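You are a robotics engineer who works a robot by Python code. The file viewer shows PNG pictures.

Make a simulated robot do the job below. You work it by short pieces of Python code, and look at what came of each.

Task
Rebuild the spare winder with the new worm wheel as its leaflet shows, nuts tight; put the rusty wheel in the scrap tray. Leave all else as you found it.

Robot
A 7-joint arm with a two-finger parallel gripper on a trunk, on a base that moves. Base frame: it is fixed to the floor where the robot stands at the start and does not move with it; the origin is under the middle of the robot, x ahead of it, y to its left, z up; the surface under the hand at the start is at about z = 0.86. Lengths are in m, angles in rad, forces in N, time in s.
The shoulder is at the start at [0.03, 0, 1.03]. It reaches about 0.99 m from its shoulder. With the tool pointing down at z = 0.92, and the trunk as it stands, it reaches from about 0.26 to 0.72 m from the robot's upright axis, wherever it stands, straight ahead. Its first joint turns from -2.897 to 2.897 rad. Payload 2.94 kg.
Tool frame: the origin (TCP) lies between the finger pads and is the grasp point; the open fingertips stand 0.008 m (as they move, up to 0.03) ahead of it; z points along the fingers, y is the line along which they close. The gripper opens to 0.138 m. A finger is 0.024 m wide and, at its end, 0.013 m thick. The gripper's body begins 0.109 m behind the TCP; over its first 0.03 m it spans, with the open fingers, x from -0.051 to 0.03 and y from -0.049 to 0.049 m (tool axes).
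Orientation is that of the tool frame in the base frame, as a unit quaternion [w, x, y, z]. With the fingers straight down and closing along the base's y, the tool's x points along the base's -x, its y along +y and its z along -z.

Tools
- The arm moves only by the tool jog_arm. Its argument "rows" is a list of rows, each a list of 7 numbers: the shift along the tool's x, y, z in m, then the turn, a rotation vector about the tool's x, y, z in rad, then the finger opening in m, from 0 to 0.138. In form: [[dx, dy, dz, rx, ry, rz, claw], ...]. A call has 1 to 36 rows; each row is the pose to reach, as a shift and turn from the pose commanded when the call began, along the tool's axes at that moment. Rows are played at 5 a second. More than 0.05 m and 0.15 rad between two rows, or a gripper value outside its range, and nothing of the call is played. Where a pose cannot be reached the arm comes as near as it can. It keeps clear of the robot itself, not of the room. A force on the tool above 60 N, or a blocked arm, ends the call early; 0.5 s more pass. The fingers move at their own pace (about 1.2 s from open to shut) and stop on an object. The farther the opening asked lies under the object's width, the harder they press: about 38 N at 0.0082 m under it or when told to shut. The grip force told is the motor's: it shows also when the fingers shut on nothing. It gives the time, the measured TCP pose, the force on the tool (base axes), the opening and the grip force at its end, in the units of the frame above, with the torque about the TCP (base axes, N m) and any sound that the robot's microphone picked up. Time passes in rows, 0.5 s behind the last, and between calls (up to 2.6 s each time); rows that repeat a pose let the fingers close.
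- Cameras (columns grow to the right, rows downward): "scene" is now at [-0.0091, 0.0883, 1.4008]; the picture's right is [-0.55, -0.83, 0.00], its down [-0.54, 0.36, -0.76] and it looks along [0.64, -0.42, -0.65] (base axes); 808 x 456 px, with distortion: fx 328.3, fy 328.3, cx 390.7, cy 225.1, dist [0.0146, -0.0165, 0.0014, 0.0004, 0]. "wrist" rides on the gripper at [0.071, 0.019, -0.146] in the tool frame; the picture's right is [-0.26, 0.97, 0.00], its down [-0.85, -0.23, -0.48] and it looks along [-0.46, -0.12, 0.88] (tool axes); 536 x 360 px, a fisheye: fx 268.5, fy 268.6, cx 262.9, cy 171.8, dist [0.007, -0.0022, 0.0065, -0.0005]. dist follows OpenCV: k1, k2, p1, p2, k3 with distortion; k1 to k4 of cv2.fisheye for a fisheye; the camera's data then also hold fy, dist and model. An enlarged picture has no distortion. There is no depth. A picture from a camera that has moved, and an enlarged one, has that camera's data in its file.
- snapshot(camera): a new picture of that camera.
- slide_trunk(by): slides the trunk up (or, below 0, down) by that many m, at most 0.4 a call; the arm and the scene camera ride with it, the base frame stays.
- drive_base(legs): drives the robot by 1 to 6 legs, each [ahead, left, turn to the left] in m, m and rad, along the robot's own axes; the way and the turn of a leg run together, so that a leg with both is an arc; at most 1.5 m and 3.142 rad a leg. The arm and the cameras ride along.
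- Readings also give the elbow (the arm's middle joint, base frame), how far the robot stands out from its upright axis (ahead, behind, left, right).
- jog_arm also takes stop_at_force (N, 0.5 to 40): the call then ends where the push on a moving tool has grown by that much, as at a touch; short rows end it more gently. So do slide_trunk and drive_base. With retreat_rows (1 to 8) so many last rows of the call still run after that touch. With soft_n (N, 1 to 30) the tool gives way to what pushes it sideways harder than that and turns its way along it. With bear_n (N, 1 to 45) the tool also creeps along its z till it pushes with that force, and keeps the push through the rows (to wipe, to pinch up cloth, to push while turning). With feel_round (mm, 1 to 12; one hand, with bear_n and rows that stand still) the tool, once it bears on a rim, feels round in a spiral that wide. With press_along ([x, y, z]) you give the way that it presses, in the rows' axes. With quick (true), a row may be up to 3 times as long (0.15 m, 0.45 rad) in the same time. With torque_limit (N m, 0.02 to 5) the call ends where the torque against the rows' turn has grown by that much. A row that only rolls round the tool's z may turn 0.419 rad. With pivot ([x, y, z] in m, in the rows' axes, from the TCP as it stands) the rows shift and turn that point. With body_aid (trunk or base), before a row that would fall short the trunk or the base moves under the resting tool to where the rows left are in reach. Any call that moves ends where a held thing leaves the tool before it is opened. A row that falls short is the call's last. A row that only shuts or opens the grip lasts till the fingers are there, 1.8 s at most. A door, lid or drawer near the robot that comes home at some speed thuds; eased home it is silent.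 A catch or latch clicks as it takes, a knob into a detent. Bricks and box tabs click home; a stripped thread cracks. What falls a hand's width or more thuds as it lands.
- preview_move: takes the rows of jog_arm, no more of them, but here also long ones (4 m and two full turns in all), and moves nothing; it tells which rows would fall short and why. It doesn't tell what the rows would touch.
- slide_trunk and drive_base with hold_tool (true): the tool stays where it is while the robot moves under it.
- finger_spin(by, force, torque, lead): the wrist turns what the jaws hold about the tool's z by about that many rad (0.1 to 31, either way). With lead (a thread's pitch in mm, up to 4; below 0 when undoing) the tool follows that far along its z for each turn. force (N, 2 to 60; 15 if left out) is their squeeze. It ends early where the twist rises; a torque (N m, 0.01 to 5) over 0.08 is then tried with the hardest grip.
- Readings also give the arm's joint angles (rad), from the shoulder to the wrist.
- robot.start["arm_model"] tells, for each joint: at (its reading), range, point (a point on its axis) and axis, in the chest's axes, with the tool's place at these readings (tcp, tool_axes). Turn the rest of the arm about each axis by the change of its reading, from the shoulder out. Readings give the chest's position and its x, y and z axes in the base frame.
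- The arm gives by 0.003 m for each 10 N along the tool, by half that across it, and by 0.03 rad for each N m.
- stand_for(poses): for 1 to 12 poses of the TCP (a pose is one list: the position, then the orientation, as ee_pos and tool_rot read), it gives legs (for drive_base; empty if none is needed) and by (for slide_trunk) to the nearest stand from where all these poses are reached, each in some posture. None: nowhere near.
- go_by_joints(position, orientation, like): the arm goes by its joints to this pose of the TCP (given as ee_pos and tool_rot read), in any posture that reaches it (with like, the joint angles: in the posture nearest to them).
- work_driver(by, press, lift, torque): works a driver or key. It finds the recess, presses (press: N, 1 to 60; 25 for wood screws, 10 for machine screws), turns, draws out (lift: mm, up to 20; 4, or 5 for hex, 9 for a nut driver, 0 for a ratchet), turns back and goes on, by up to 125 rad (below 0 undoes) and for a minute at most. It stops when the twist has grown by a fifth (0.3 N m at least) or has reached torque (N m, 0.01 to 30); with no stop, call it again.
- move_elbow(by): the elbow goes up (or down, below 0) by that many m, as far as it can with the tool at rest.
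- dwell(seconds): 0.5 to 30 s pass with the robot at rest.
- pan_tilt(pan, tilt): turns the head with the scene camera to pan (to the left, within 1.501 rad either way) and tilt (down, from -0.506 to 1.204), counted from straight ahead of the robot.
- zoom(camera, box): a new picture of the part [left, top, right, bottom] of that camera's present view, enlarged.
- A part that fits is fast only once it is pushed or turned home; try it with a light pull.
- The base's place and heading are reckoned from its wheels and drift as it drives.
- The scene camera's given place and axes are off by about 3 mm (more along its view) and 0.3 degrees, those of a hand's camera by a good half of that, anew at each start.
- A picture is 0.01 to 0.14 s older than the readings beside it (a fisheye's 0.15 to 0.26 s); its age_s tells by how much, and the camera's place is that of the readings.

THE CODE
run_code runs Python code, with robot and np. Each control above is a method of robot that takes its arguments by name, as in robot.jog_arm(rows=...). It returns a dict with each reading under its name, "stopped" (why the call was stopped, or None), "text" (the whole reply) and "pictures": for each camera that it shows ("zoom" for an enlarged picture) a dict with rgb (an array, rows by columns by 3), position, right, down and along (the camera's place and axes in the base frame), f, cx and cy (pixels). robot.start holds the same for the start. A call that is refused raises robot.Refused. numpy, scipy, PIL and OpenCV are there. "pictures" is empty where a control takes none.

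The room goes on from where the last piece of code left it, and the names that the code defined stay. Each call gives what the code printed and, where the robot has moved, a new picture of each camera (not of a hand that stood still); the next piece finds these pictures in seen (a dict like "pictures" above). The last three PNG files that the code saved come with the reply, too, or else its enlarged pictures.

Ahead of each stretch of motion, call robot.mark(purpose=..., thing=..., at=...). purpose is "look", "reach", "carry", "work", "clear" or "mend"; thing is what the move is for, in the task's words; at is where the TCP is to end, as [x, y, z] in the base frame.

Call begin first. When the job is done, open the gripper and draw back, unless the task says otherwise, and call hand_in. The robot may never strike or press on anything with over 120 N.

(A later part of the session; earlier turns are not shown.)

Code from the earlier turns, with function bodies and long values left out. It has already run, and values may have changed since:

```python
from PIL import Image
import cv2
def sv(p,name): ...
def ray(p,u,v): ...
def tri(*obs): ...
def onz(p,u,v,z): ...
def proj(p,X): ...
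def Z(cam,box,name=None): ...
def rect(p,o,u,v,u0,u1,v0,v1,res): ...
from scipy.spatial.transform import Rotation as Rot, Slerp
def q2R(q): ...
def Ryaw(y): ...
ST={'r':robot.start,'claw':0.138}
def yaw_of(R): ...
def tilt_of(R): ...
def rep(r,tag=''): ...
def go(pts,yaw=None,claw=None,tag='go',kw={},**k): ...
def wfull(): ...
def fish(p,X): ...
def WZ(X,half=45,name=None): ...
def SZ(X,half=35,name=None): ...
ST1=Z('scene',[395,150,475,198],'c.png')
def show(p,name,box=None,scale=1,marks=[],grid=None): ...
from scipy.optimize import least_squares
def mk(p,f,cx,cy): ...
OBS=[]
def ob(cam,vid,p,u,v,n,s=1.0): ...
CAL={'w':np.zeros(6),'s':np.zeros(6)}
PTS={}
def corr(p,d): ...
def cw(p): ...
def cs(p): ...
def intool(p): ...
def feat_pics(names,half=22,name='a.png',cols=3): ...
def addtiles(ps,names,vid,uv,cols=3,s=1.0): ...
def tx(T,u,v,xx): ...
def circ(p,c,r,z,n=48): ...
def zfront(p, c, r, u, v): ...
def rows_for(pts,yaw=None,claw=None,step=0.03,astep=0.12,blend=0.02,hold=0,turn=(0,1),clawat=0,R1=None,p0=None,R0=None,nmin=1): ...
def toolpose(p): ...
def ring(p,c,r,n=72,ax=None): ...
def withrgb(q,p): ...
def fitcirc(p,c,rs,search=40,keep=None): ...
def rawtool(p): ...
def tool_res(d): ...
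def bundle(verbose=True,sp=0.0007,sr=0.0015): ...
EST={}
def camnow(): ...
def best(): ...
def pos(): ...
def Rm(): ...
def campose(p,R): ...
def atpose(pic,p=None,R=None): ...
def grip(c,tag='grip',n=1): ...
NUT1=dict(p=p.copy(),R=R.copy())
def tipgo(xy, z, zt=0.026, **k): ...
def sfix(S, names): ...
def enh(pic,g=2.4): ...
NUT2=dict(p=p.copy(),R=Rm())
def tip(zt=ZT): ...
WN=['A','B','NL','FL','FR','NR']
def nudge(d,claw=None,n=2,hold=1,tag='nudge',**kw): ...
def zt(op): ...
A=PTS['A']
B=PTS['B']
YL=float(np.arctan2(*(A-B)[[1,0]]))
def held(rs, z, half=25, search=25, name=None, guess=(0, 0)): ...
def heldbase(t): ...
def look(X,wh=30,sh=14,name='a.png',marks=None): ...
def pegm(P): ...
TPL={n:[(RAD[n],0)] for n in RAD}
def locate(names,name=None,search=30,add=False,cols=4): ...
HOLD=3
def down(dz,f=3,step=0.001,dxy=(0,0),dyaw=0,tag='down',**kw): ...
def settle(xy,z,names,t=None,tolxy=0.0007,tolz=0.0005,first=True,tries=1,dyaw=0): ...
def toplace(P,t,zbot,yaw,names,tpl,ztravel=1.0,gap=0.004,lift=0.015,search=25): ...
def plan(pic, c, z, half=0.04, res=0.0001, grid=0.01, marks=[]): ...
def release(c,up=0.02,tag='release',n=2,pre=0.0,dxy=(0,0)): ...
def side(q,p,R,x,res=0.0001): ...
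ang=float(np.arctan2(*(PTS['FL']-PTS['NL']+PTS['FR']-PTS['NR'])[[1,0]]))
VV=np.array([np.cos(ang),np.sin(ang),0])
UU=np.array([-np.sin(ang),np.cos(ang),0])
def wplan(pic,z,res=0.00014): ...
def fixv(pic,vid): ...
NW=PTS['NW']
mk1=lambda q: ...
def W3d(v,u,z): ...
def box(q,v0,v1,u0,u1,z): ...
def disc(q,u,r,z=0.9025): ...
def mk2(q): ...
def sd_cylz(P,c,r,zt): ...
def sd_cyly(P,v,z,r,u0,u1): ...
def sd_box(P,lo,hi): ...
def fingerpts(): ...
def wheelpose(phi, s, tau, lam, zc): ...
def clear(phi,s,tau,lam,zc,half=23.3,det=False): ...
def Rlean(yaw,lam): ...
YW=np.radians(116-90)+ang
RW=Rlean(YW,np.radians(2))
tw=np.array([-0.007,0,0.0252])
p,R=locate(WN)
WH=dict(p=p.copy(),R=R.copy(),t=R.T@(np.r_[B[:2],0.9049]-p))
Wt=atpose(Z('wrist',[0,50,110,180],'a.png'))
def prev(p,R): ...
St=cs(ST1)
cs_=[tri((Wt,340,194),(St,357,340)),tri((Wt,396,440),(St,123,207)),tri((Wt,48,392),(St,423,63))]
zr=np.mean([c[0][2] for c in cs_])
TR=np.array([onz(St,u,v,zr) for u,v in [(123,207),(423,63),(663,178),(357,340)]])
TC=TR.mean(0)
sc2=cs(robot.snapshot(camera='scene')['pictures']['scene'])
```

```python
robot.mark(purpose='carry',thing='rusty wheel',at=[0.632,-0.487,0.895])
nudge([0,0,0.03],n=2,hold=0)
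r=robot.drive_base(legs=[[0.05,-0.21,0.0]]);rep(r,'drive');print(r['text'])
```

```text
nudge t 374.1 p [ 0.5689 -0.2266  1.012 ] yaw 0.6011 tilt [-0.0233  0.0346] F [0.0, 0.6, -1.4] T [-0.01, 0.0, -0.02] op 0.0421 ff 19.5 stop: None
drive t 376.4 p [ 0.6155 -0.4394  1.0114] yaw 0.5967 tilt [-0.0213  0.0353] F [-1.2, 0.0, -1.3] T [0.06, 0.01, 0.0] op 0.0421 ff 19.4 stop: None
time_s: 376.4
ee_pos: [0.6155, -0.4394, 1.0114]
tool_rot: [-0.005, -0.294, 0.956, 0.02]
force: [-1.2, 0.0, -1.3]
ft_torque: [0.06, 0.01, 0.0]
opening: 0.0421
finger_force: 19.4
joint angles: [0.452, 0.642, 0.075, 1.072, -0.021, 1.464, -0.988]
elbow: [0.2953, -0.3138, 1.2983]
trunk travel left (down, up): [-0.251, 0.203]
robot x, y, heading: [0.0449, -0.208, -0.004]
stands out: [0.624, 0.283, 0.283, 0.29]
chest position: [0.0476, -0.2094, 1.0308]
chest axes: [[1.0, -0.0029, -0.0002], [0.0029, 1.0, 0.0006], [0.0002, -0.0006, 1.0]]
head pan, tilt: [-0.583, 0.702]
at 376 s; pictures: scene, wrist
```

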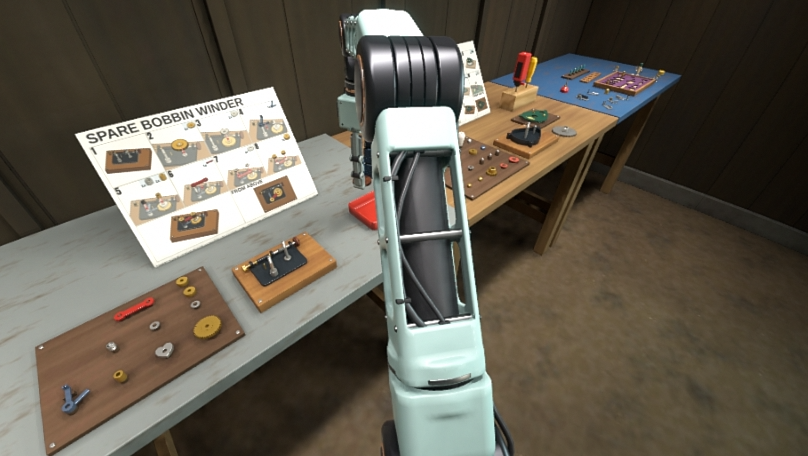

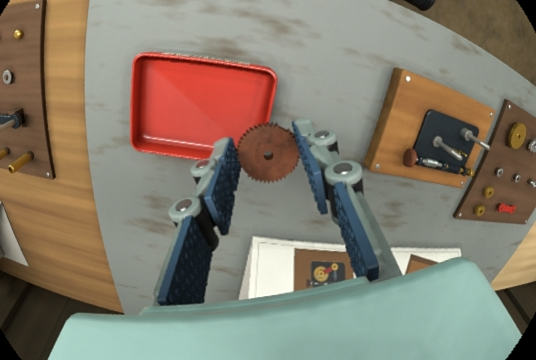

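```python
obs=[];ims=[]
for n in ['bFR','bNR','bFL','bNL','NL','FL','NR','FR','A','B']:
    s=cs(SZ(PTS[n],14));m,sc,E=fitcirc(s,PTS[n],TPL[n],45);print(n,np.round(m-proj(s,PTS[n]),1),round(sc,2),round(s['f']))
    obs.append((n,s,m));ims.append(show(s,None,[m[0]-50,m[1]-50,m[0]+50,m[1]+50],2,[E[::4]]))
ims=[cv2.resize(i,(200,200)) for i in ims]
Image.fromarray(np.vstack([np.hstack(ims[:5]),np.hstack(ims[5:])])).save('a.png')
C0=np.array([0.56,-0.1,0.88])
def Tf(x,X): return Rot.from_rotvec([x[4],x[5],x[3]]).apply(X-C0)+C0+x[:3]
def res(x): return np.concatenate([(proj(s,Tf(x,PTS[n]))-m)/(s['f']*0.0003/0.7) for n,s,m in obs]+[[x[2]/0.0005,x[4]/0.0007,x[5]/0.0007]])
sol=least_squares(res,np.zeros(6),x_scale=0.001,loss='soft_l1');print(sol.x*1000,np.round(res(sol.x),1))
Z('scene',[190,100,320,200],'b.png');
```

```text
bFR [-40.9  24.6] 0.5 4748
bNR [-45.3  32.3] 0.48 4748
bFL [-46.5  34.5] 0.22 4748
bNL [-46.1  41.6] 0.14 4644
NL [-40.   28.1] 0.41 4748
FL [-38.3  22.9] 0.44 4748
NR [-30.1  19.6] 0.42 4748
FR [-28.4  16.3] 0.45 4748
A [-37.7  23.9] 0.45 4748
B [-34.7  21.6] 0.3 4748
[ 0.2368  5.4564 -1.8935  1.2531 -0.9876 -0.2733] [ 2.6 -0.7  2.9 -2.1 -0.1 -0.2 -3.7  0.7  1.2 -1.3  1.4  0.1 -1.3  0.4
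 -1.4  1.1 -0.   0.1 -0.6  0.3 -3.8 -1.4 -0.4]
at 376 s; pictures: a.png, b.png
```

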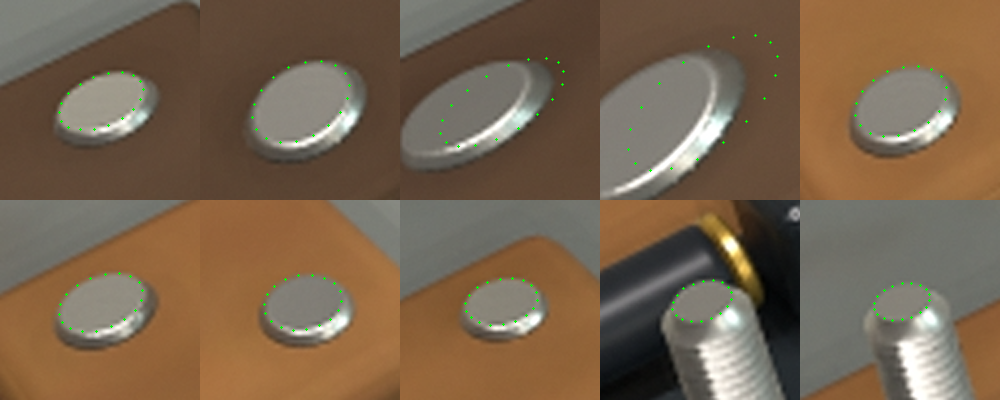

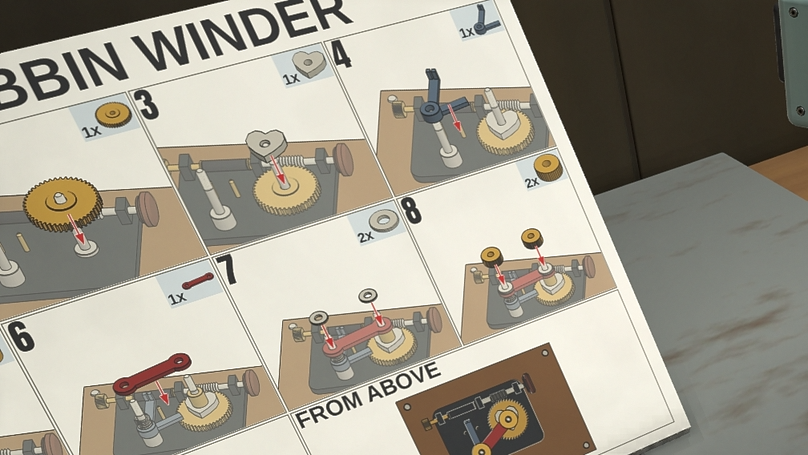

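```python
obs=[o for o in obs if o[0] not in('bFL','bNL')]
def res(x): return np.concatenate([(proj(s,Tf(x,PTS[n]))-m)/(s['f']*0.0004/0.7) for n,s,m in obs]+[[x[2]/0.0002,x[4]/0.0004,x[5]/0.0004]])
sol=least_squares(res,np.zeros(6),x_scale=0.001);print(sol.x*1000,np.round(res(sol.x),1))
PTS0={k:v.copy() for k,v in PTS.items()};OBS0=list(OBS)
PTS['N1']=np.r_[NUT1['p'][:2],0.8845];PTS['N2']=np.r_[NUT2['p'][:2],0.8845];PTS['TC']=TC.copy()
def remap(x):
    global A,B,YL,ang,VV,UU,YW,RW,NW
    for k in PTS: PTS[k]=Tf(x,PTS[k])
    A,B,NW=PTS['A'],PTS['B'],PTS['NW'];YL=float(np.arctan2(*(A-B)[[1,0]]))
    ang=float(np.arctan2(*(PTS['FL']-PTS['NL']+PTS['FR']-PTS['NR'])[[1,0]]))
    VV=np.array([np.cos(ang),np.sin(ang),0]);UU=np.array([-np.sin(ang),np.cos(ang),0])
    YW=np.radians(26)+ang;RW=Rlean(YW,np.radians(2));EST['t']=None
x=sol.x.copy();x[[2,4,5]]=0;remap(x)
locate(WN+['bFR','bNR'],name='loc.png')
Wt2=atpose(Z('wrist',[120,40,300,180]))
Image.fromarray(plan(Wt2,PTS['TC'],0.891,0.09,0.00025,marks=[PTS['TC']])).save('a.png')
```

```text
[-1.6612  5.7955  0.0452  0.5653 -0.0316  0.0062] [ 0.3 -0.6  0.7 -0.1  0.1 -0.1  0.1  0.1 -0.1  0.6 -0.6  0.7 -0.3 -0.
 -0.4 -0.1  0.2 -0.1  0. ]
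drop A
locate [ 0.6153 -0.4362  1.011 ] shift mm [-0.1  3.5 -0.1] tilt [-0.0194  0.0371] yaw 0.5989 tip [ 0.6149 -0.4353  0.9864] {'NL': (0.7, 0.4), 'FL': (2.4, -2.3), 'FR': (-0.4, -0.1), 'NR': (-0.6, 0.4), 'bFR': (-0.5, 0.5), 'bNR': (-1.2, 0.6)}
at 376 s; pictures: loc.png, a.png
```

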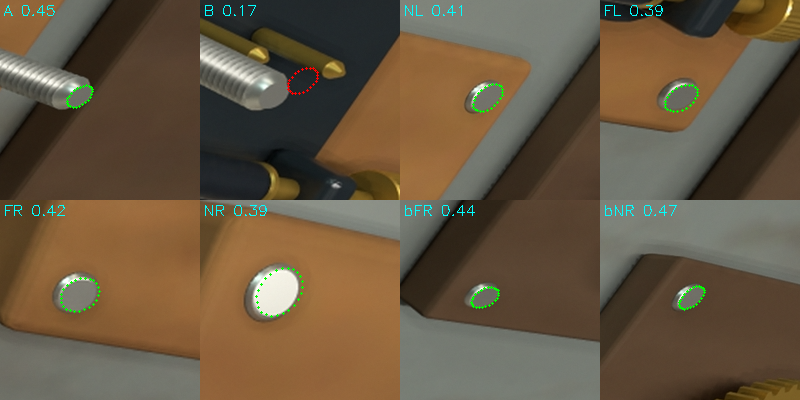

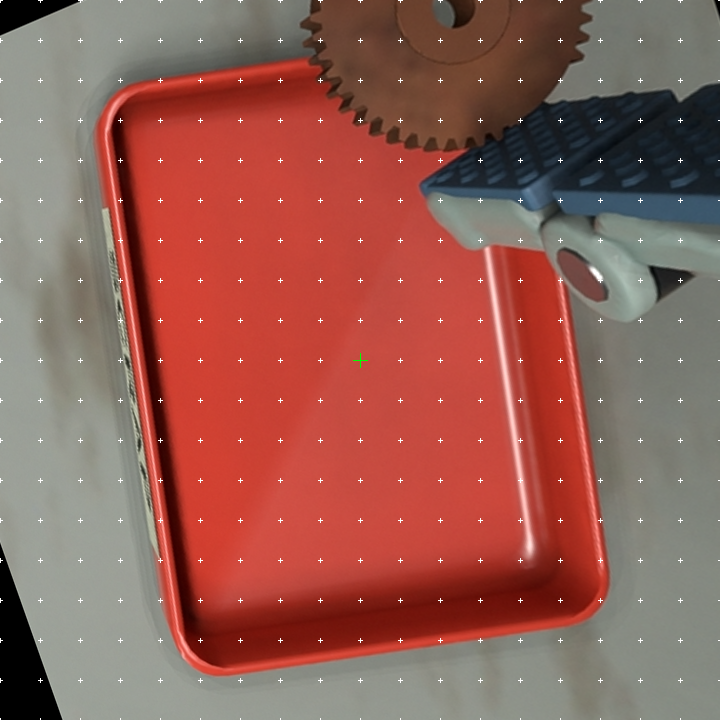

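```python
for _ in range(2):
    EST['t']=None;pr,Rr=best();p,R=locate(WN+['bFR','bNR'])
    d=pr-p;remap(np.array([d[0],d[1],0,0,0,0]));print('map shift',d*1000)
locate(WN+['bFR','bNR'],name='loc.png')
SOBS=obs
def fit_scene(obs):
    c0=CAL['s'].copy()
    def res(x):
        out=[x[:3]/0.003,x[3:]/0.004]
        for n,s,m in obs:
            out.append((proj(corr(s,x),PTS[n])-m)/(s['f']*0.0002/0.7))
        return np.concatenate(out)
    so=least_squares(res,np.zeros(6),x_scale=0.001);print(so.x*1000,np.round(res(so.x)[6:],1));return so.x
dx=fit_scene(SOBS);CAL['s0']=CAL['s'].copy();CAL['s']=CAL['s0']+dx
print({k:np.round((PTS[k]-PTS0[k])*1000,1) for k in ('A','ph')})
```

```text
drop A
locate [ 0.6153 -0.4362  1.011 ] shift mm [-0.2  3.5 -0.1] tilt [-0.0193  0.037 ] yaw 0.5988 tip [ 0.6148 -0.4353  0.9865] {'NL': (0.8, 0.4), 'FL': (2.4, -2.3), 'FR': (-0.4, -0.1), 'NR': (-0.7, 0.4), 'bFR': (-0.5, 0.5), 'bNR': (-1.4, 0.6)}
map shift [ 0.1594 -3.5258  0.0824]
drop FR
locate [ 0.6152 -0.4393  1.0121] shift mm [-0.3  0.4  1. ] tilt [-0.0181  0.0344] yaw 0.5981 tip [ 0.6147 -0.4385  0.9875] {'A': (0.2, 0.5), 'B': (0.7, 0.2), 'NL': (-1.9, -0.2), 'FL': (1.9, 1.5), 'NR': (-0.2, -1.0), 'bFR': (-0.6, -1.0), 'bNR': (0.1, -0.4)}
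map shift [ 0.3114 -0.3798 -0.9657]
drop FR
locate [ 0.6155 -0.4397  1.0121] shift mm [0.1 0.  0.9] tilt [-0.0183  0.0344] yaw 0.5984 tip [ 0.6151 -0.4388  0.9875] {'A': (-0.2, 0.3), 'B': (0.9, 0.6), 'NL': (-2.6, -0.0), 'FL': (2.8, 1.3), 'NR': (-0.1, -1.1), 'bFR': (-0.9, -0.6), 'bNR': (0.3, -0.8)}
[ 3.0082 -0.9112  2.8474  0.6265 -0.4225  0.5376] [ 0.1 -0.9  0.9  0.4  0.2 -0.2 -0.1  0.2  0.6  0.8 -0.6  1.  -0.6 -0.6
 -0.6 -0.7]
{'A': array([-1.1,  1.9,  0. ]), 'ph': array([-1.3,  1.8,  0. ])}
at 376 s; pictures: loc.png
```

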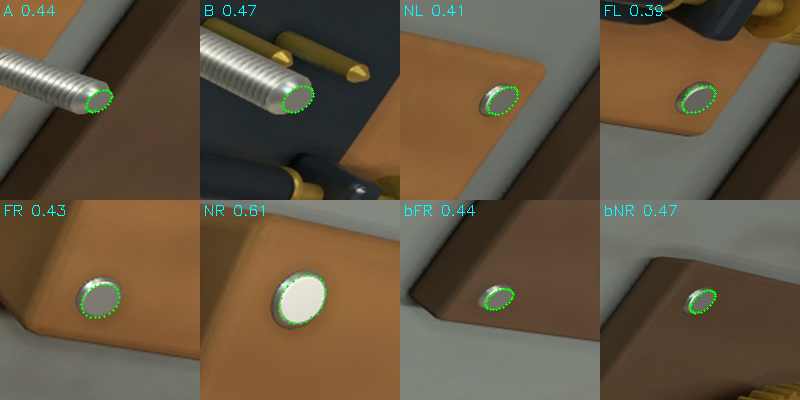

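```python
T_=PTS['TC'][:2]+[-0.004,0.006];off=RW@WH['t'];g=np.r_[T_-off[:2],0.903]
rows,_=rows_for([[g[0],g[1],0.985],g],R1=RW)
print(robot.preview_move(rows=rows)['text'])
robot.mark(purpose='carry',thing='rusty wheel',at=[g[0],g[1],0.894])
go([[g[0],g[1],0.985],g],R1=RW,hold=0,step=0.025)
down(0.016,f=3,step=0.0015)
look(heldbase(WH['t']),70,30);
```

```text
every row is in reach
go t 378.5 p [ 0.6292 -0.4992  0.9021] yaw 0.5992 tilt [-0.0202  0.0314] F [-0.5, 0.5, -0.8] T [0.04, -0.02, 0.02] op 0.0421 ff 20.3 stop: None
down t 380.5 p [ 0.6308 -0.4997  0.8967] yaw 0.5992 tilt [-0.0202  0.0314] F [-0.4, 0.2, 0.1] T [0.01, 0.02, 0.0] op 0.0421 ff 19.1 stop: stopped in row 7: the force on the tool changed by as much as was asked; the commanded pose now lies on the row's line, as far along as the tool got
at 380 s; pictures: scene, wrist, a.png
```

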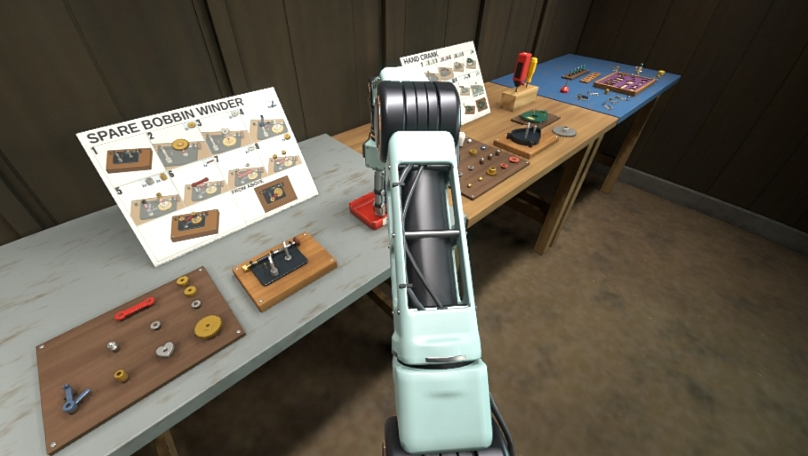

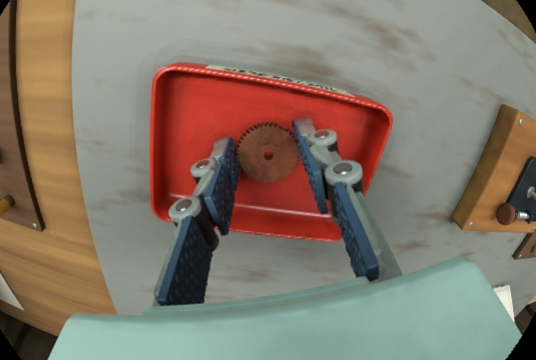

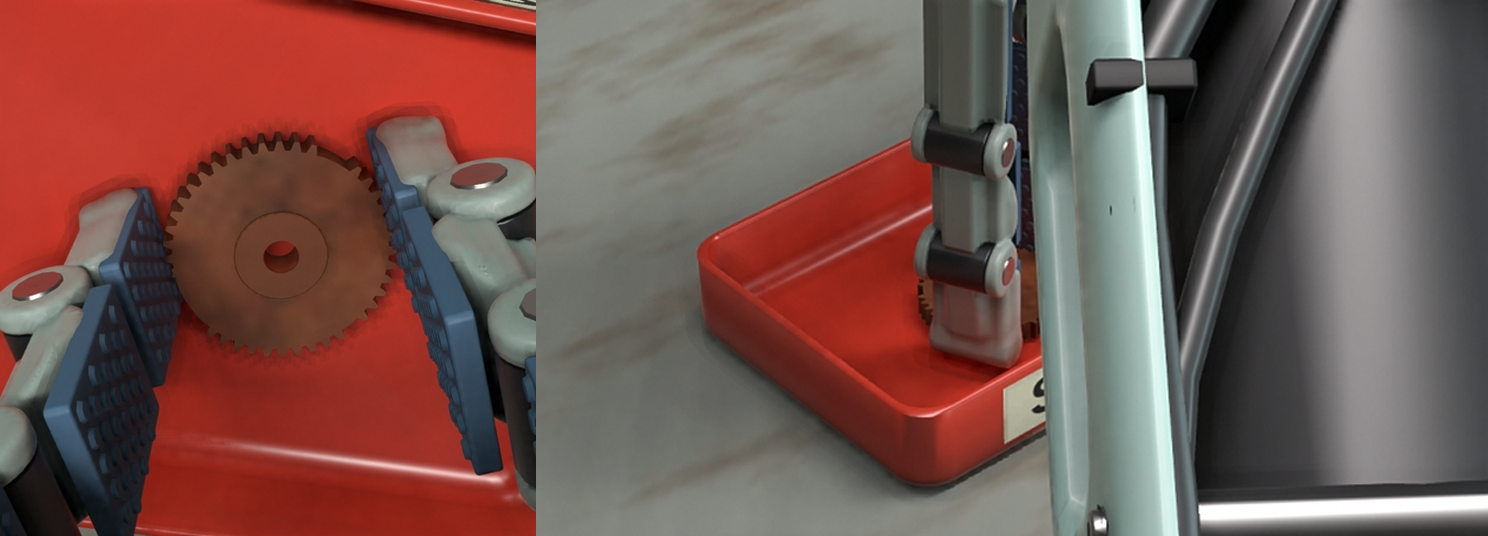

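```python
robot.mark(purpose='clear',thing='rusty wheel',at=list(pos()+[0,0,0.045]))
release(0.053,0.045,pre=0.0004,n=3)
g=np.r_[NW[:2],0.8844]-RW@tw
robot.mark(purpose='reach',thing='new worm wheel',at=list(g))
p=pos()
go([[p[0],p[1],1.0],[g[0],g[1],1.0],[g[0],g[1],g[2]+0.014]],R1=RW,hold=HOLD,blend=0.03)
BN=['bFR','bNR','bFL','bNL','FL','NL','A','B','NR']
locate(BN,name='loc.png')
w,s=look(NW,55,26,marks=lambda q:[ring(q,NW,0.009,36)])
m,sc,E=fitcirc(w,NW,[(0.0089,0),(0.0033,0)],20);NWm=onz(w,m[0],m[1],NW[2]);print(NWm,NW,sc)
```

```text
release t 382.3 p [ 0.6291 -0.5001  0.9409] yaw 0.5966 tilt [-0.0253  0.0278] F [-0.5, -0.3, -0.3] T [0.0, 0.01, -0.03] op 0.0531 ff 0.0 stop: None
go t 388.2 p [ 0.4908 -0.0481  0.9224] yaw 0.5947 tilt [-0.0258  0.0297] F [0.8, -0.7, 0.0] T [0.0, 0.0, 0.01] op 0.0531 ff 0.1 stop: None
locate [ 0.491  -0.0494  0.9204] shift mm [ 0.1 -0.9 -1.7] tilt [-0.0253  0.0267] yaw 0.5962 tip [ 0.4903 -0.0488  0.8958] {'bNL': (-0.2, -0.2)}
[ 0.4963 -0.0409  0.8893] [ 0.4975 -0.043   0.8893] 0.4826668574194087
at 388 s; pictures: scene, wrist, loc.png, a.png
```

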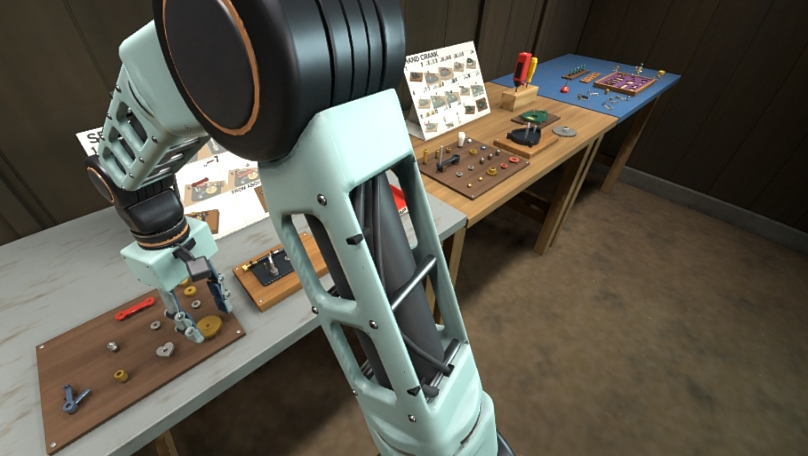

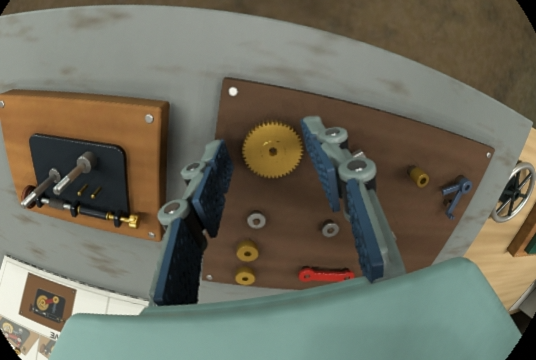

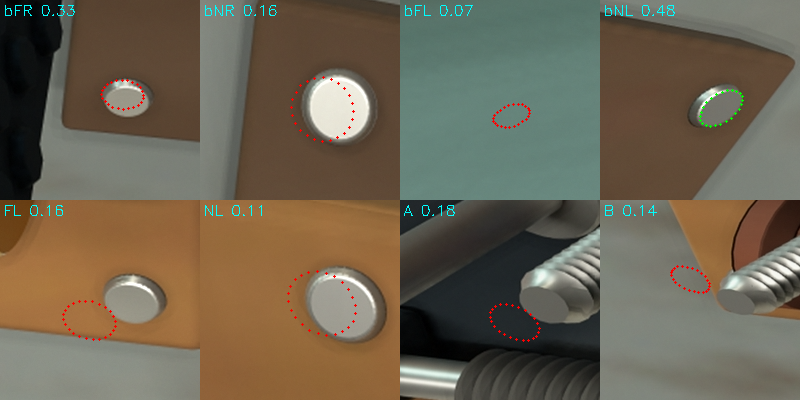

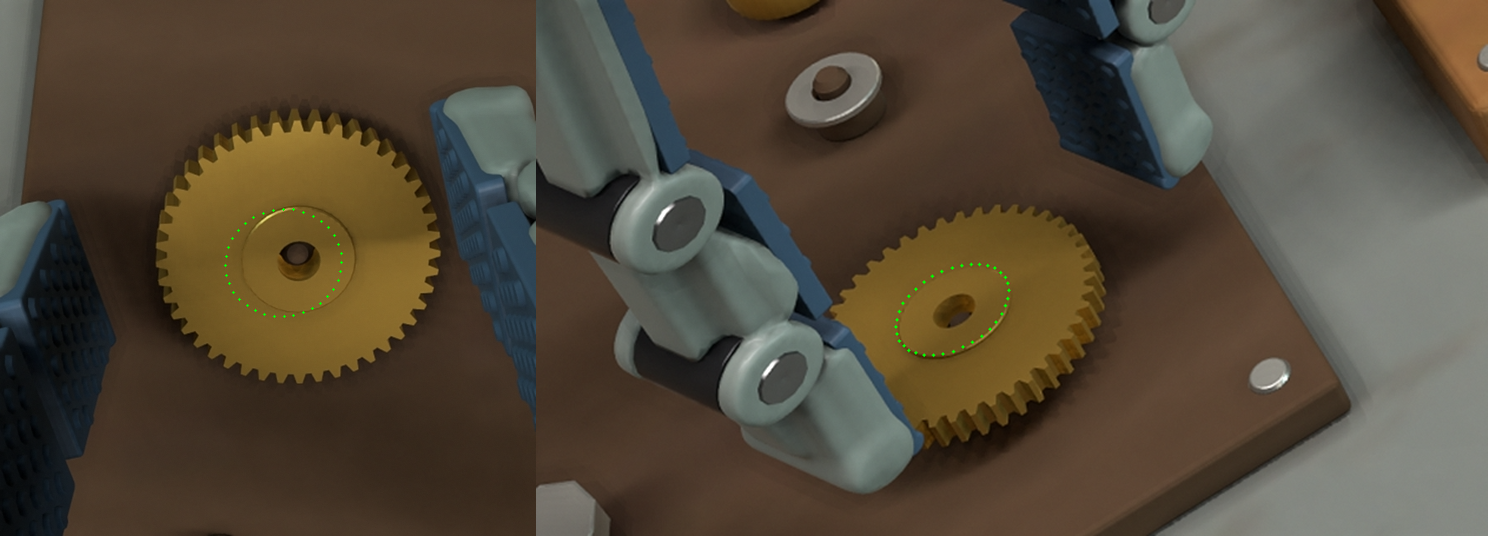

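```python
remap(np.array([-0.00047,0.0039,0,0,0,0]));CAL['s']=CAL['s0'].copy()
locate(BN,name='loc.png')
w,s=look(NW,55,26,marks=lambda q:[ring(q,NW,0.009,36)])
m,sc,E=fitcirc(w,NW,[(0.0089,0),(0.0033,0)],20);NWm=onz(w,m[0],m[1],NW[2]);print(NWm,NW,sc)
```

```text
locate [ 0.4908 -0.0481  0.9221] shift mm [-0.1  0.4  0. ] tilt [-0.0255  0.0273] yaw 0.5972 tip [ 0.4902 -0.0474  0.8975] {'bFR': (-0.8, 0.4), 'bNR': (0.0, 0.5), 'bNL': (0.2, -0.6), 'FL': (1.1, -1.4), 'NL': (-0.4, 2.1), 'A': (1.3, -0.3), 'B': (-1.3, -0.0)}
[ 0.4968 -0.0394  0.8893] [ 0.497  -0.0391  0.8893] 0.4704740982300538
at 388 s; pictures: loc.png, a.png
```

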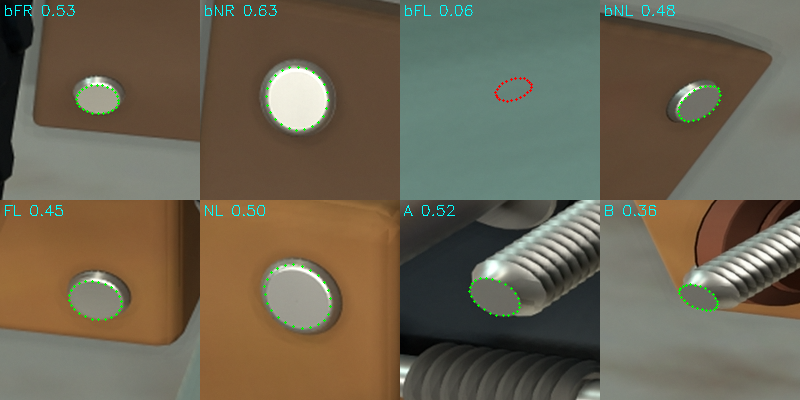

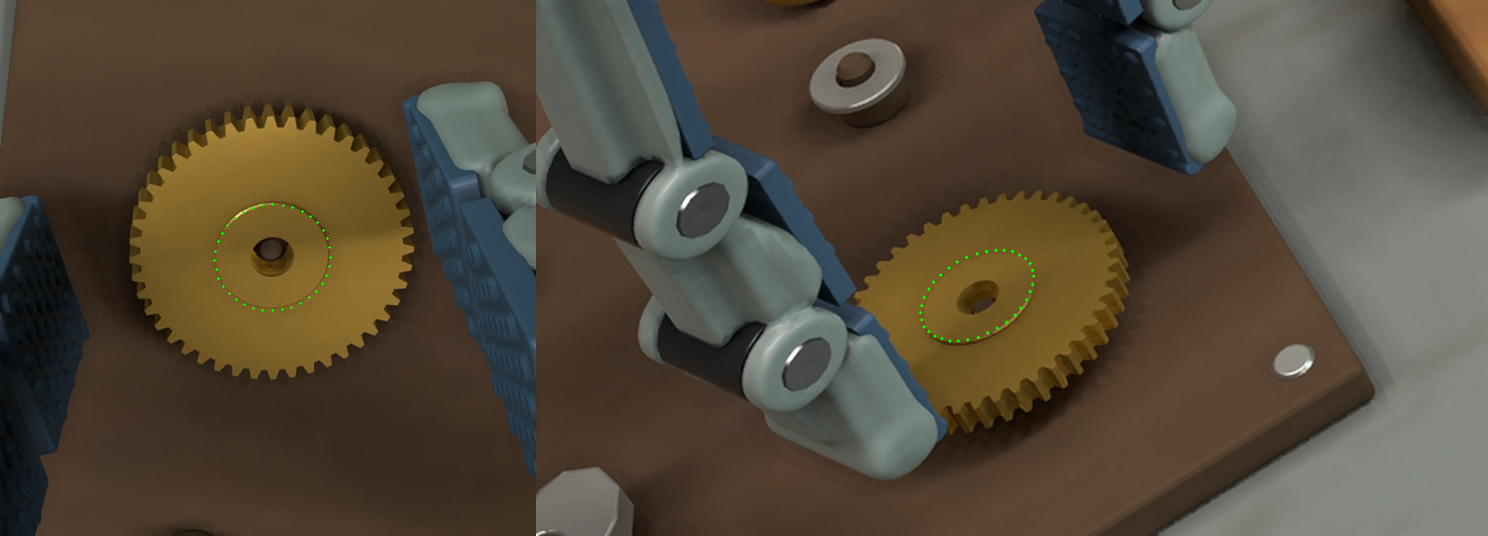

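```python
settle(NWm,0.9100,BN,t=tw,tolxy=0.0013,tolz=0.001)
grip(0.035,n=3)
p,R=locate(BN)
NWH=dict(ztop=(R.T@(NWm-p))[2]);print(R.T@(NWm-p))
robot.mark(purpose='carry',thing='new worm wheel',at=[B[0]-0.0053,B[1]-0.0046,0.9255])
look(NW,55,26,name='b.png')
tn=R.T@(NWm-p)
hb=lambda t:heldbase(t)-[0,0,0.0088]      # bottom of the hub
p=pos();off=RW@tn;g=np.r_[B[:2]-off[:2],B[2]+0.004+0.0088-off[2]]
go([[p[0],p[1],1.0],[g[0],g[1],1.0],g],R1=RW,hold=HOLD,step=0.025)
locate(WN)
tn=held([(0.0089,0),(0.0033,0)],tn[2],guess=tn[:2],search=15,half=30)
print('to stud mm',(B-hb(tn))*1000)
w,s=look(B,55,22,marks=lambda q:[ring(q,heldbase(tn),0.009,36),ring(q,B,0.002,12)])
```

```text
settle t 389.5 p [ 0.4926 -0.0441  0.91  ] yaw 0.5947 tilt [-0.0258  0.0297] F [1.2, 0.1, -0.2] T [-0.02, 0.01, -0.04] op 0.0531 ff 0.1 stop: None
locate [ 0.492  -0.0443  0.91  ] shift mm [-0.2 -0.6  0.6] tilt [-0.0253  0.0283] yaw 0.5981 tip [ 0.4913 -0.0436  0.8854] {'bFR': (-0.9, 0.6), 'bNR': (0.8, 0.1), 'bNL': (0.2, -0.6), 'FL': (0.1, -1.5), 'NL': (0.0, 1.3), 'A': (-0.3, 0.2)}
left mm [-0.3258  0.2637  0.0088]
grip t 390.7 p [ 0.4927 -0.0442  0.91  ] yaw 0.5947 tilt [-0.0258  0.0297] F [0.7, 0.3, 0.2] T [0.0, 0.03, -0.01] op 0.042 ff 22.5 stop: None
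locate [ 0.492  -0.0443  0.9101] shift mm [-0.2 -0.5  0.7] tilt [-0.0257  0.0285] yaw 0.5979 tip [ 0.4914 -0.0436  0.8855] {'bNR': (0.8, 0.3), 'bNL': (0.1, -0.5), 'FL': (-0.1, -1.0), 'NL': (0.1, 1.7), 'A': (-0.5, -0.2)}
[-0.0068  0.0006  0.0208]
go t 394.6 p [ 0.5676 -0.2204  0.9803] yaw 0.6011 tilt [-0.0178  0.0238] F [1.0, -0.8, -0.4] T [0.0, -0.01, -0.02] op 0.042 ff 22.4 stop: None
locate [ 0.5674 -0.2207  0.9798] shift mm [-0.2  0.2 -0.2] tilt [-0.0176  0.0225] yaw 0.5993 tip [ 0.567  -0.2202  0.9552] {'NL': (-0.1, 0.1), 'FR': (0.2, 0.1), 'NR': (0.0, -0.3)}
held [-6.6835  0.0145 20.7702] score 0.42 base [ 0.5726 -0.2165  0.959 ]
to stud mm [-0.3532 -0.3035 -4.8684]
at 395 s; pictures: scene, wrist, b.png, a.png
```

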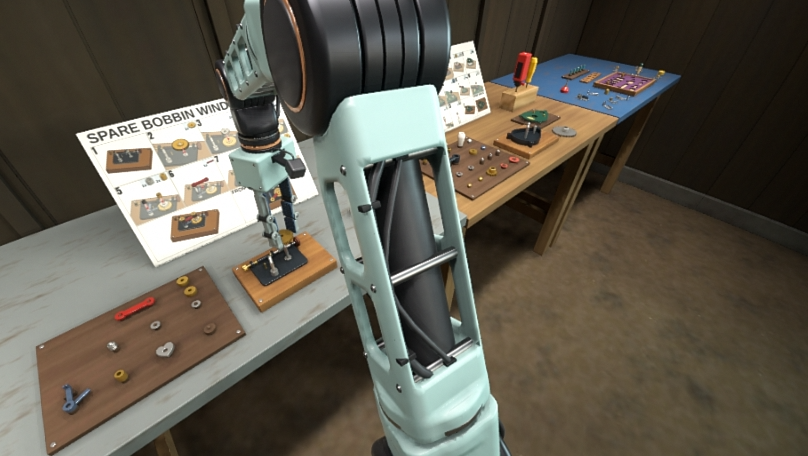

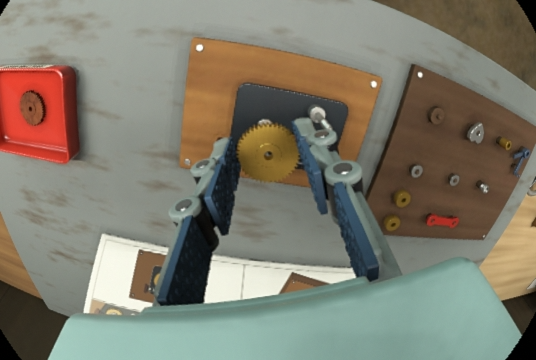

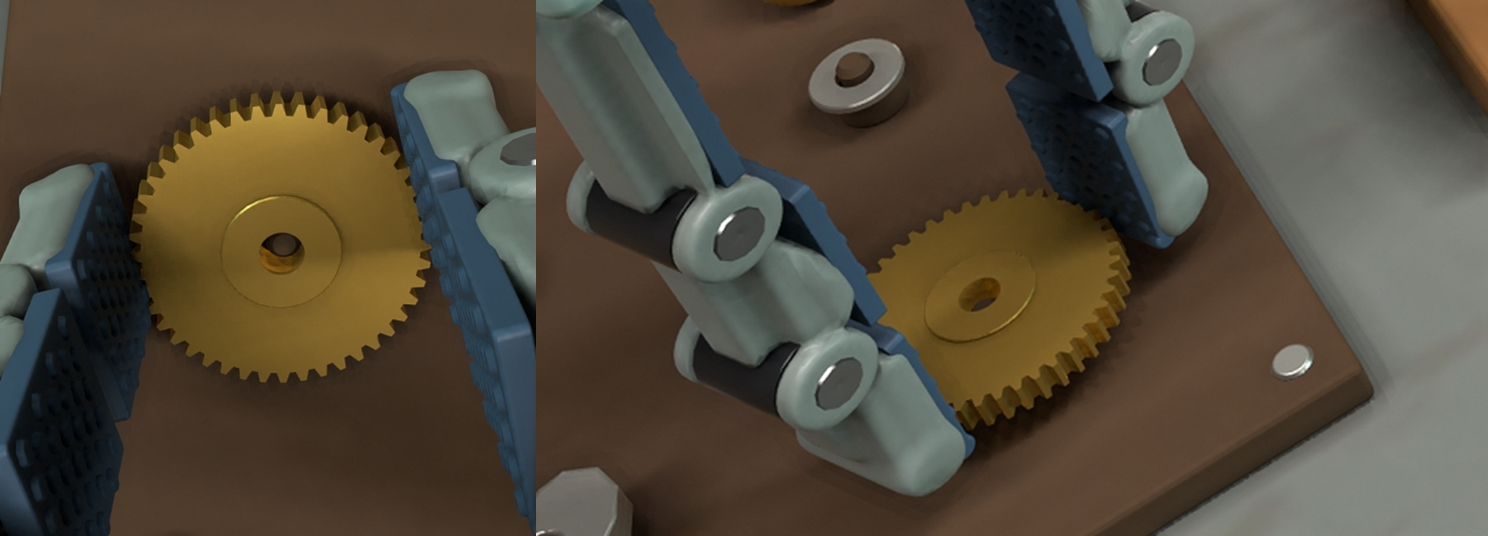

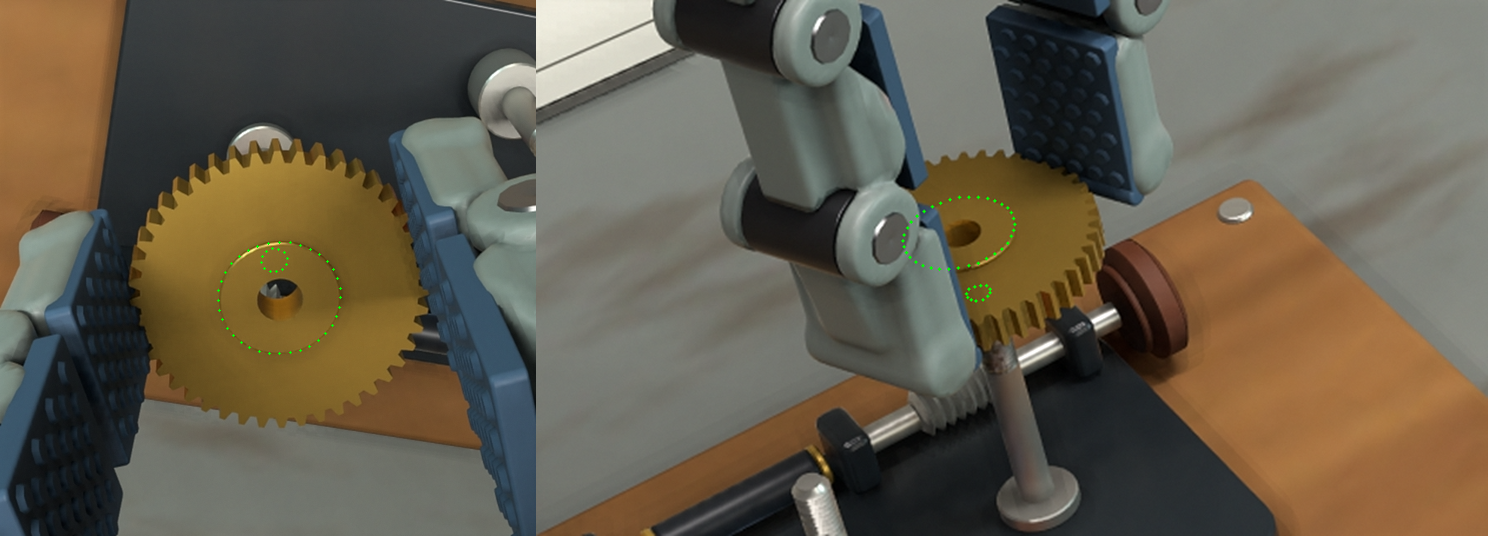

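```python
def slide(dz,dxy=(0,0),entry=0.010,f=6,dyaw=0,fast=0.0035,end=0.004,tag='slide'):
    R0=Rm();zs=[];z=0
    while z<dz-1e-6:
        z=min(dz,z+(0.0013 if (z<entry or z>=dz-end-1e-6) else min(fast,dz-end-z)));zs.append(z)
    rows=[]
    if np.linalg.norm(dxy)>0.001: rows.append([float(x) for x in R0.T@np.array([dxy[0]*0.7,dxy[1]*0.7,-0.0002])]+[0,0,-0.7*dyaw,ST['claw']])
    rows+=[[float(x) for x in R0.T@np.array([dxy[0],dxy[1],-z])]+[0,0,-dyaw,ST['claw']] for z in zs]
    rows+=[rows[-1]]*HOLD;assert len(rows)<=36,len(rows)
    return rep(robot.jog_arm(rows=rows,stop_at_force=f),tag)
e=B-hb(tn)
slide(heldbase(tn)[2]-0.9049+0.0003,dxy=e[:2],f=7)
locate(WN);print('hub top',heldbase(tn))
w,s=look(B-[0,0,0.04],55,22,marks=lambda q:[ring(q,[B[0],B[1],0.9049],0.009,36)])
```

```text
slide t 397.7 p [ 0.5684 -0.2218  0.9585] yaw 0.6011 tilt [-0.0178  0.0238] F [0.7, -0.1, 0.9] T [0.03, 0.02, -0.02] op 0.042 ff 22.4 stop: stopped in row 13: the force on the tool changed by as much as was asked; the commanded pose now lies on the row's line, as far along as the tool got
locate [ 0.5676 -0.2212  0.9582] shift mm [-0.7  1.  -0.3] tilt [-0.0184  0.0236] yaw 0.5986 tip [ 0.5672 -0.2206  0.9336] {'B': (1.2, -0.2), 'NL': (0.1, 0.0), 'FR': (-1.2, -0.8), 'NR': (0.2, 0.7)}
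hub top [ 0.5727 -0.2169  0.9374]
at 398 s; pictures: scene, wrist, a.png
```

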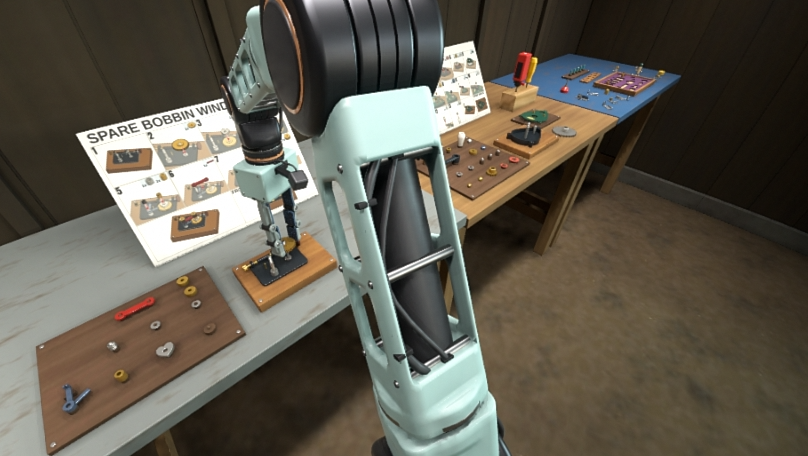

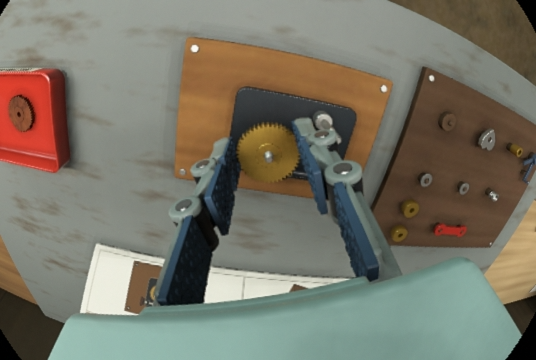

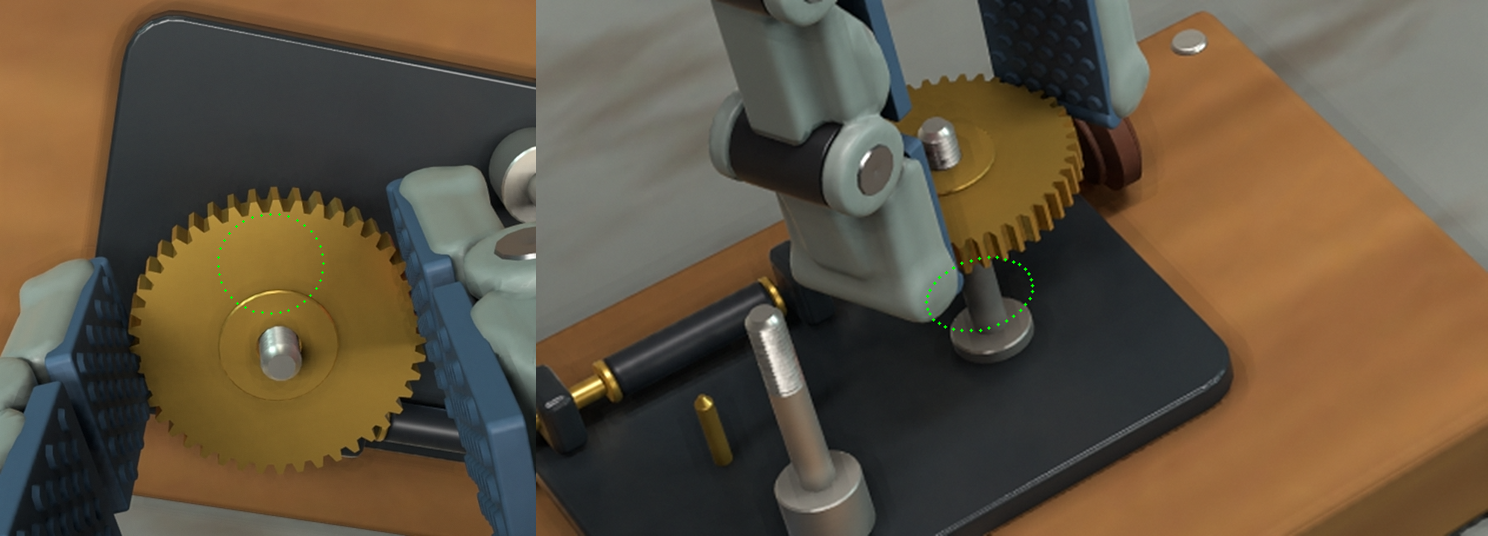

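```python
tn=held([(0.0089,0)],tn[2],guess=tn[:2],search=10,half=30)
e=B-heldbase(tn);print(e*1000)
slide(heldbase(tn)[2]-0.9049+0.0003,dxy=e[:2],f=7,entry=0.004)
locate(WN);print('hub top',heldbase(tn))
w,s=look(B-[0,0,0.04],55,22,marks=lambda q:[ring(q,[B[0],B[1],0.9049],0.009,36)])
```

```text
held [-6.6509  0.0658 20.7718] score 0.38 base [ 0.5727 -0.2169  0.9374]
[-0.488   0.1076  7.939 ]
slide t 399.0 p [ 0.5682 -0.2222  0.9584] yaw 0.6011 tilt [-0.0165  0.0263] F [0.3, 0.1, 0.0] T [-0.03, 0.01, 0.01] op 0.042 ff 22.3 stop: stopped in row 4: the force on the tool changed by as much as was asked; the commanded pose now lies on the row's line, as far along as the tool got
locate [ 0.5673 -0.2215  0.9581] shift mm [-0.3  0.5 -0.8] tilt [-0.0149  0.0253] yaw 0.5994 tip [ 0.567  -0.2209  0.9335] {'A': (-0.3, -0.9), 'B': (1.0, -0.1), 'NL': (0.4, 0.4), 'FR': (-1.1, -0.8), 'NR': (0.1, 1.1)}
hub top [ 0.5725 -0.2172  0.9374]
at 399 s; pictures: scene, wrist, a.png
```

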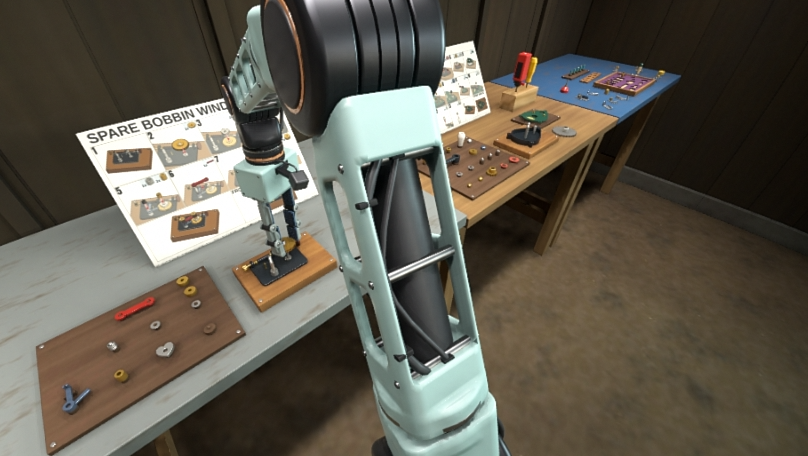

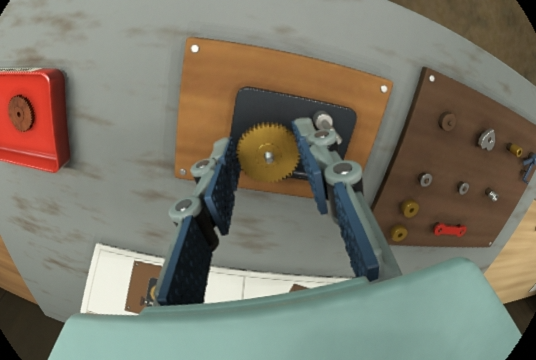

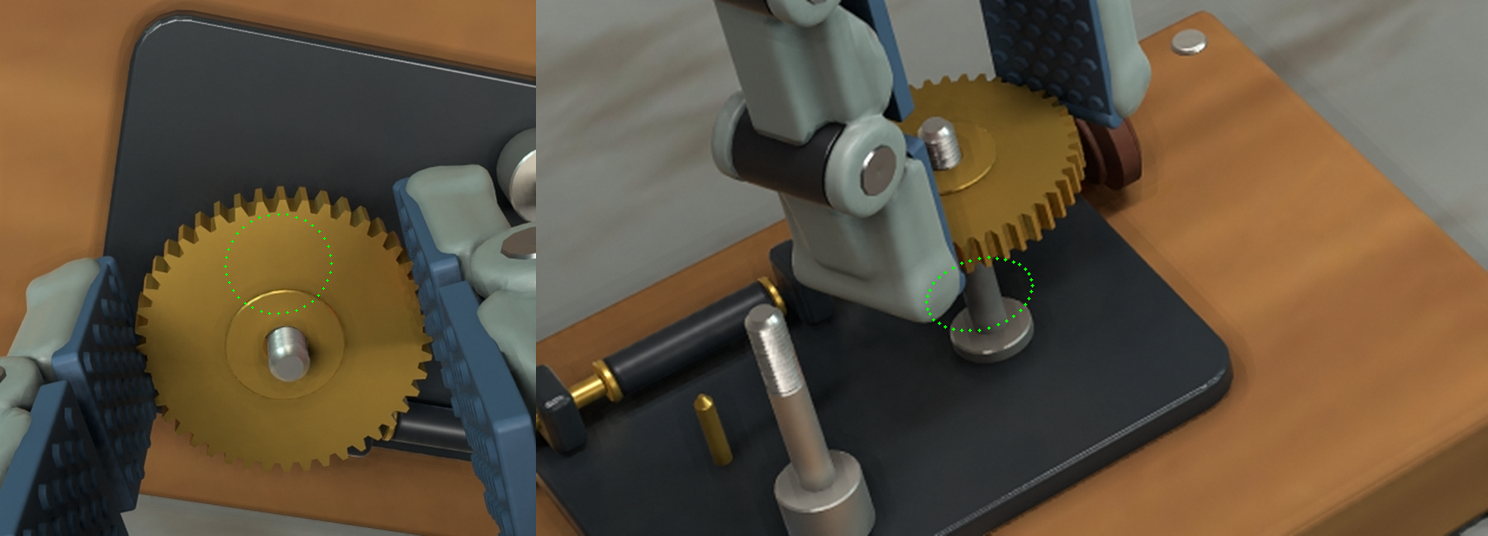

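```python
def feel(width=1,n=8,tag='feel'):
    d=[float(x) for x in Rm().T@np.array([0,0,-1.0])]
    r=robot.jog_arm(rows=[[0,0,0,0,0,0,ST['claw']]]*5,bear_n=n,feel_round=width,press_along=d);rep(r,tag)
    print(r['text'][r['text'].find('head pan'):]);return r
robot.mark(purpose='work',thing='new worm wheel',at=list(pos()-[0,0,0.0325]))
feel(1,8)
locate(WN);print('hub top',heldbase(tn))
w,s=look(B-[0,0,0.04],55,22,marks=lambda q:[ring(q,[B[0],B[1],0.9049],0.009,36)])
```

```text
feel t 404.3 p [ 0.5668 -0.2201  0.9262] yaw 0.6011 tilt [-0.0165  0.0263] F [-1.0, -0.4, 0.5] T [0.03, 0.02, -0.01] op 0.042 ff 22.4 stop: stopped in row 5: it sank and bears again, or is held from two sides; the commanded pose is now the measured one
head pan, tilt: [-0.583, 0.702]
stopped in row 5: it sank and bears again, or is held from two sides; the commanded pose is now the measured one
locate [ 0.5668 -0.2209  0.9259] shift mm [ 0.  -0.2 -0.4] tilt [-0.0161  0.0256] yaw 0.5995 tip [ 0.5664 -0.2203  0.9013] {'B': (0.8, -0.0), 'NL': (0.2, 0.1), 'FR': (-0.3, -1.3), 'NR': (-0.7, 1.0)}
hub top [ 0.5719 -0.2166  0.9051]
at 404 s; pictures: scene, wrist, a.png
```

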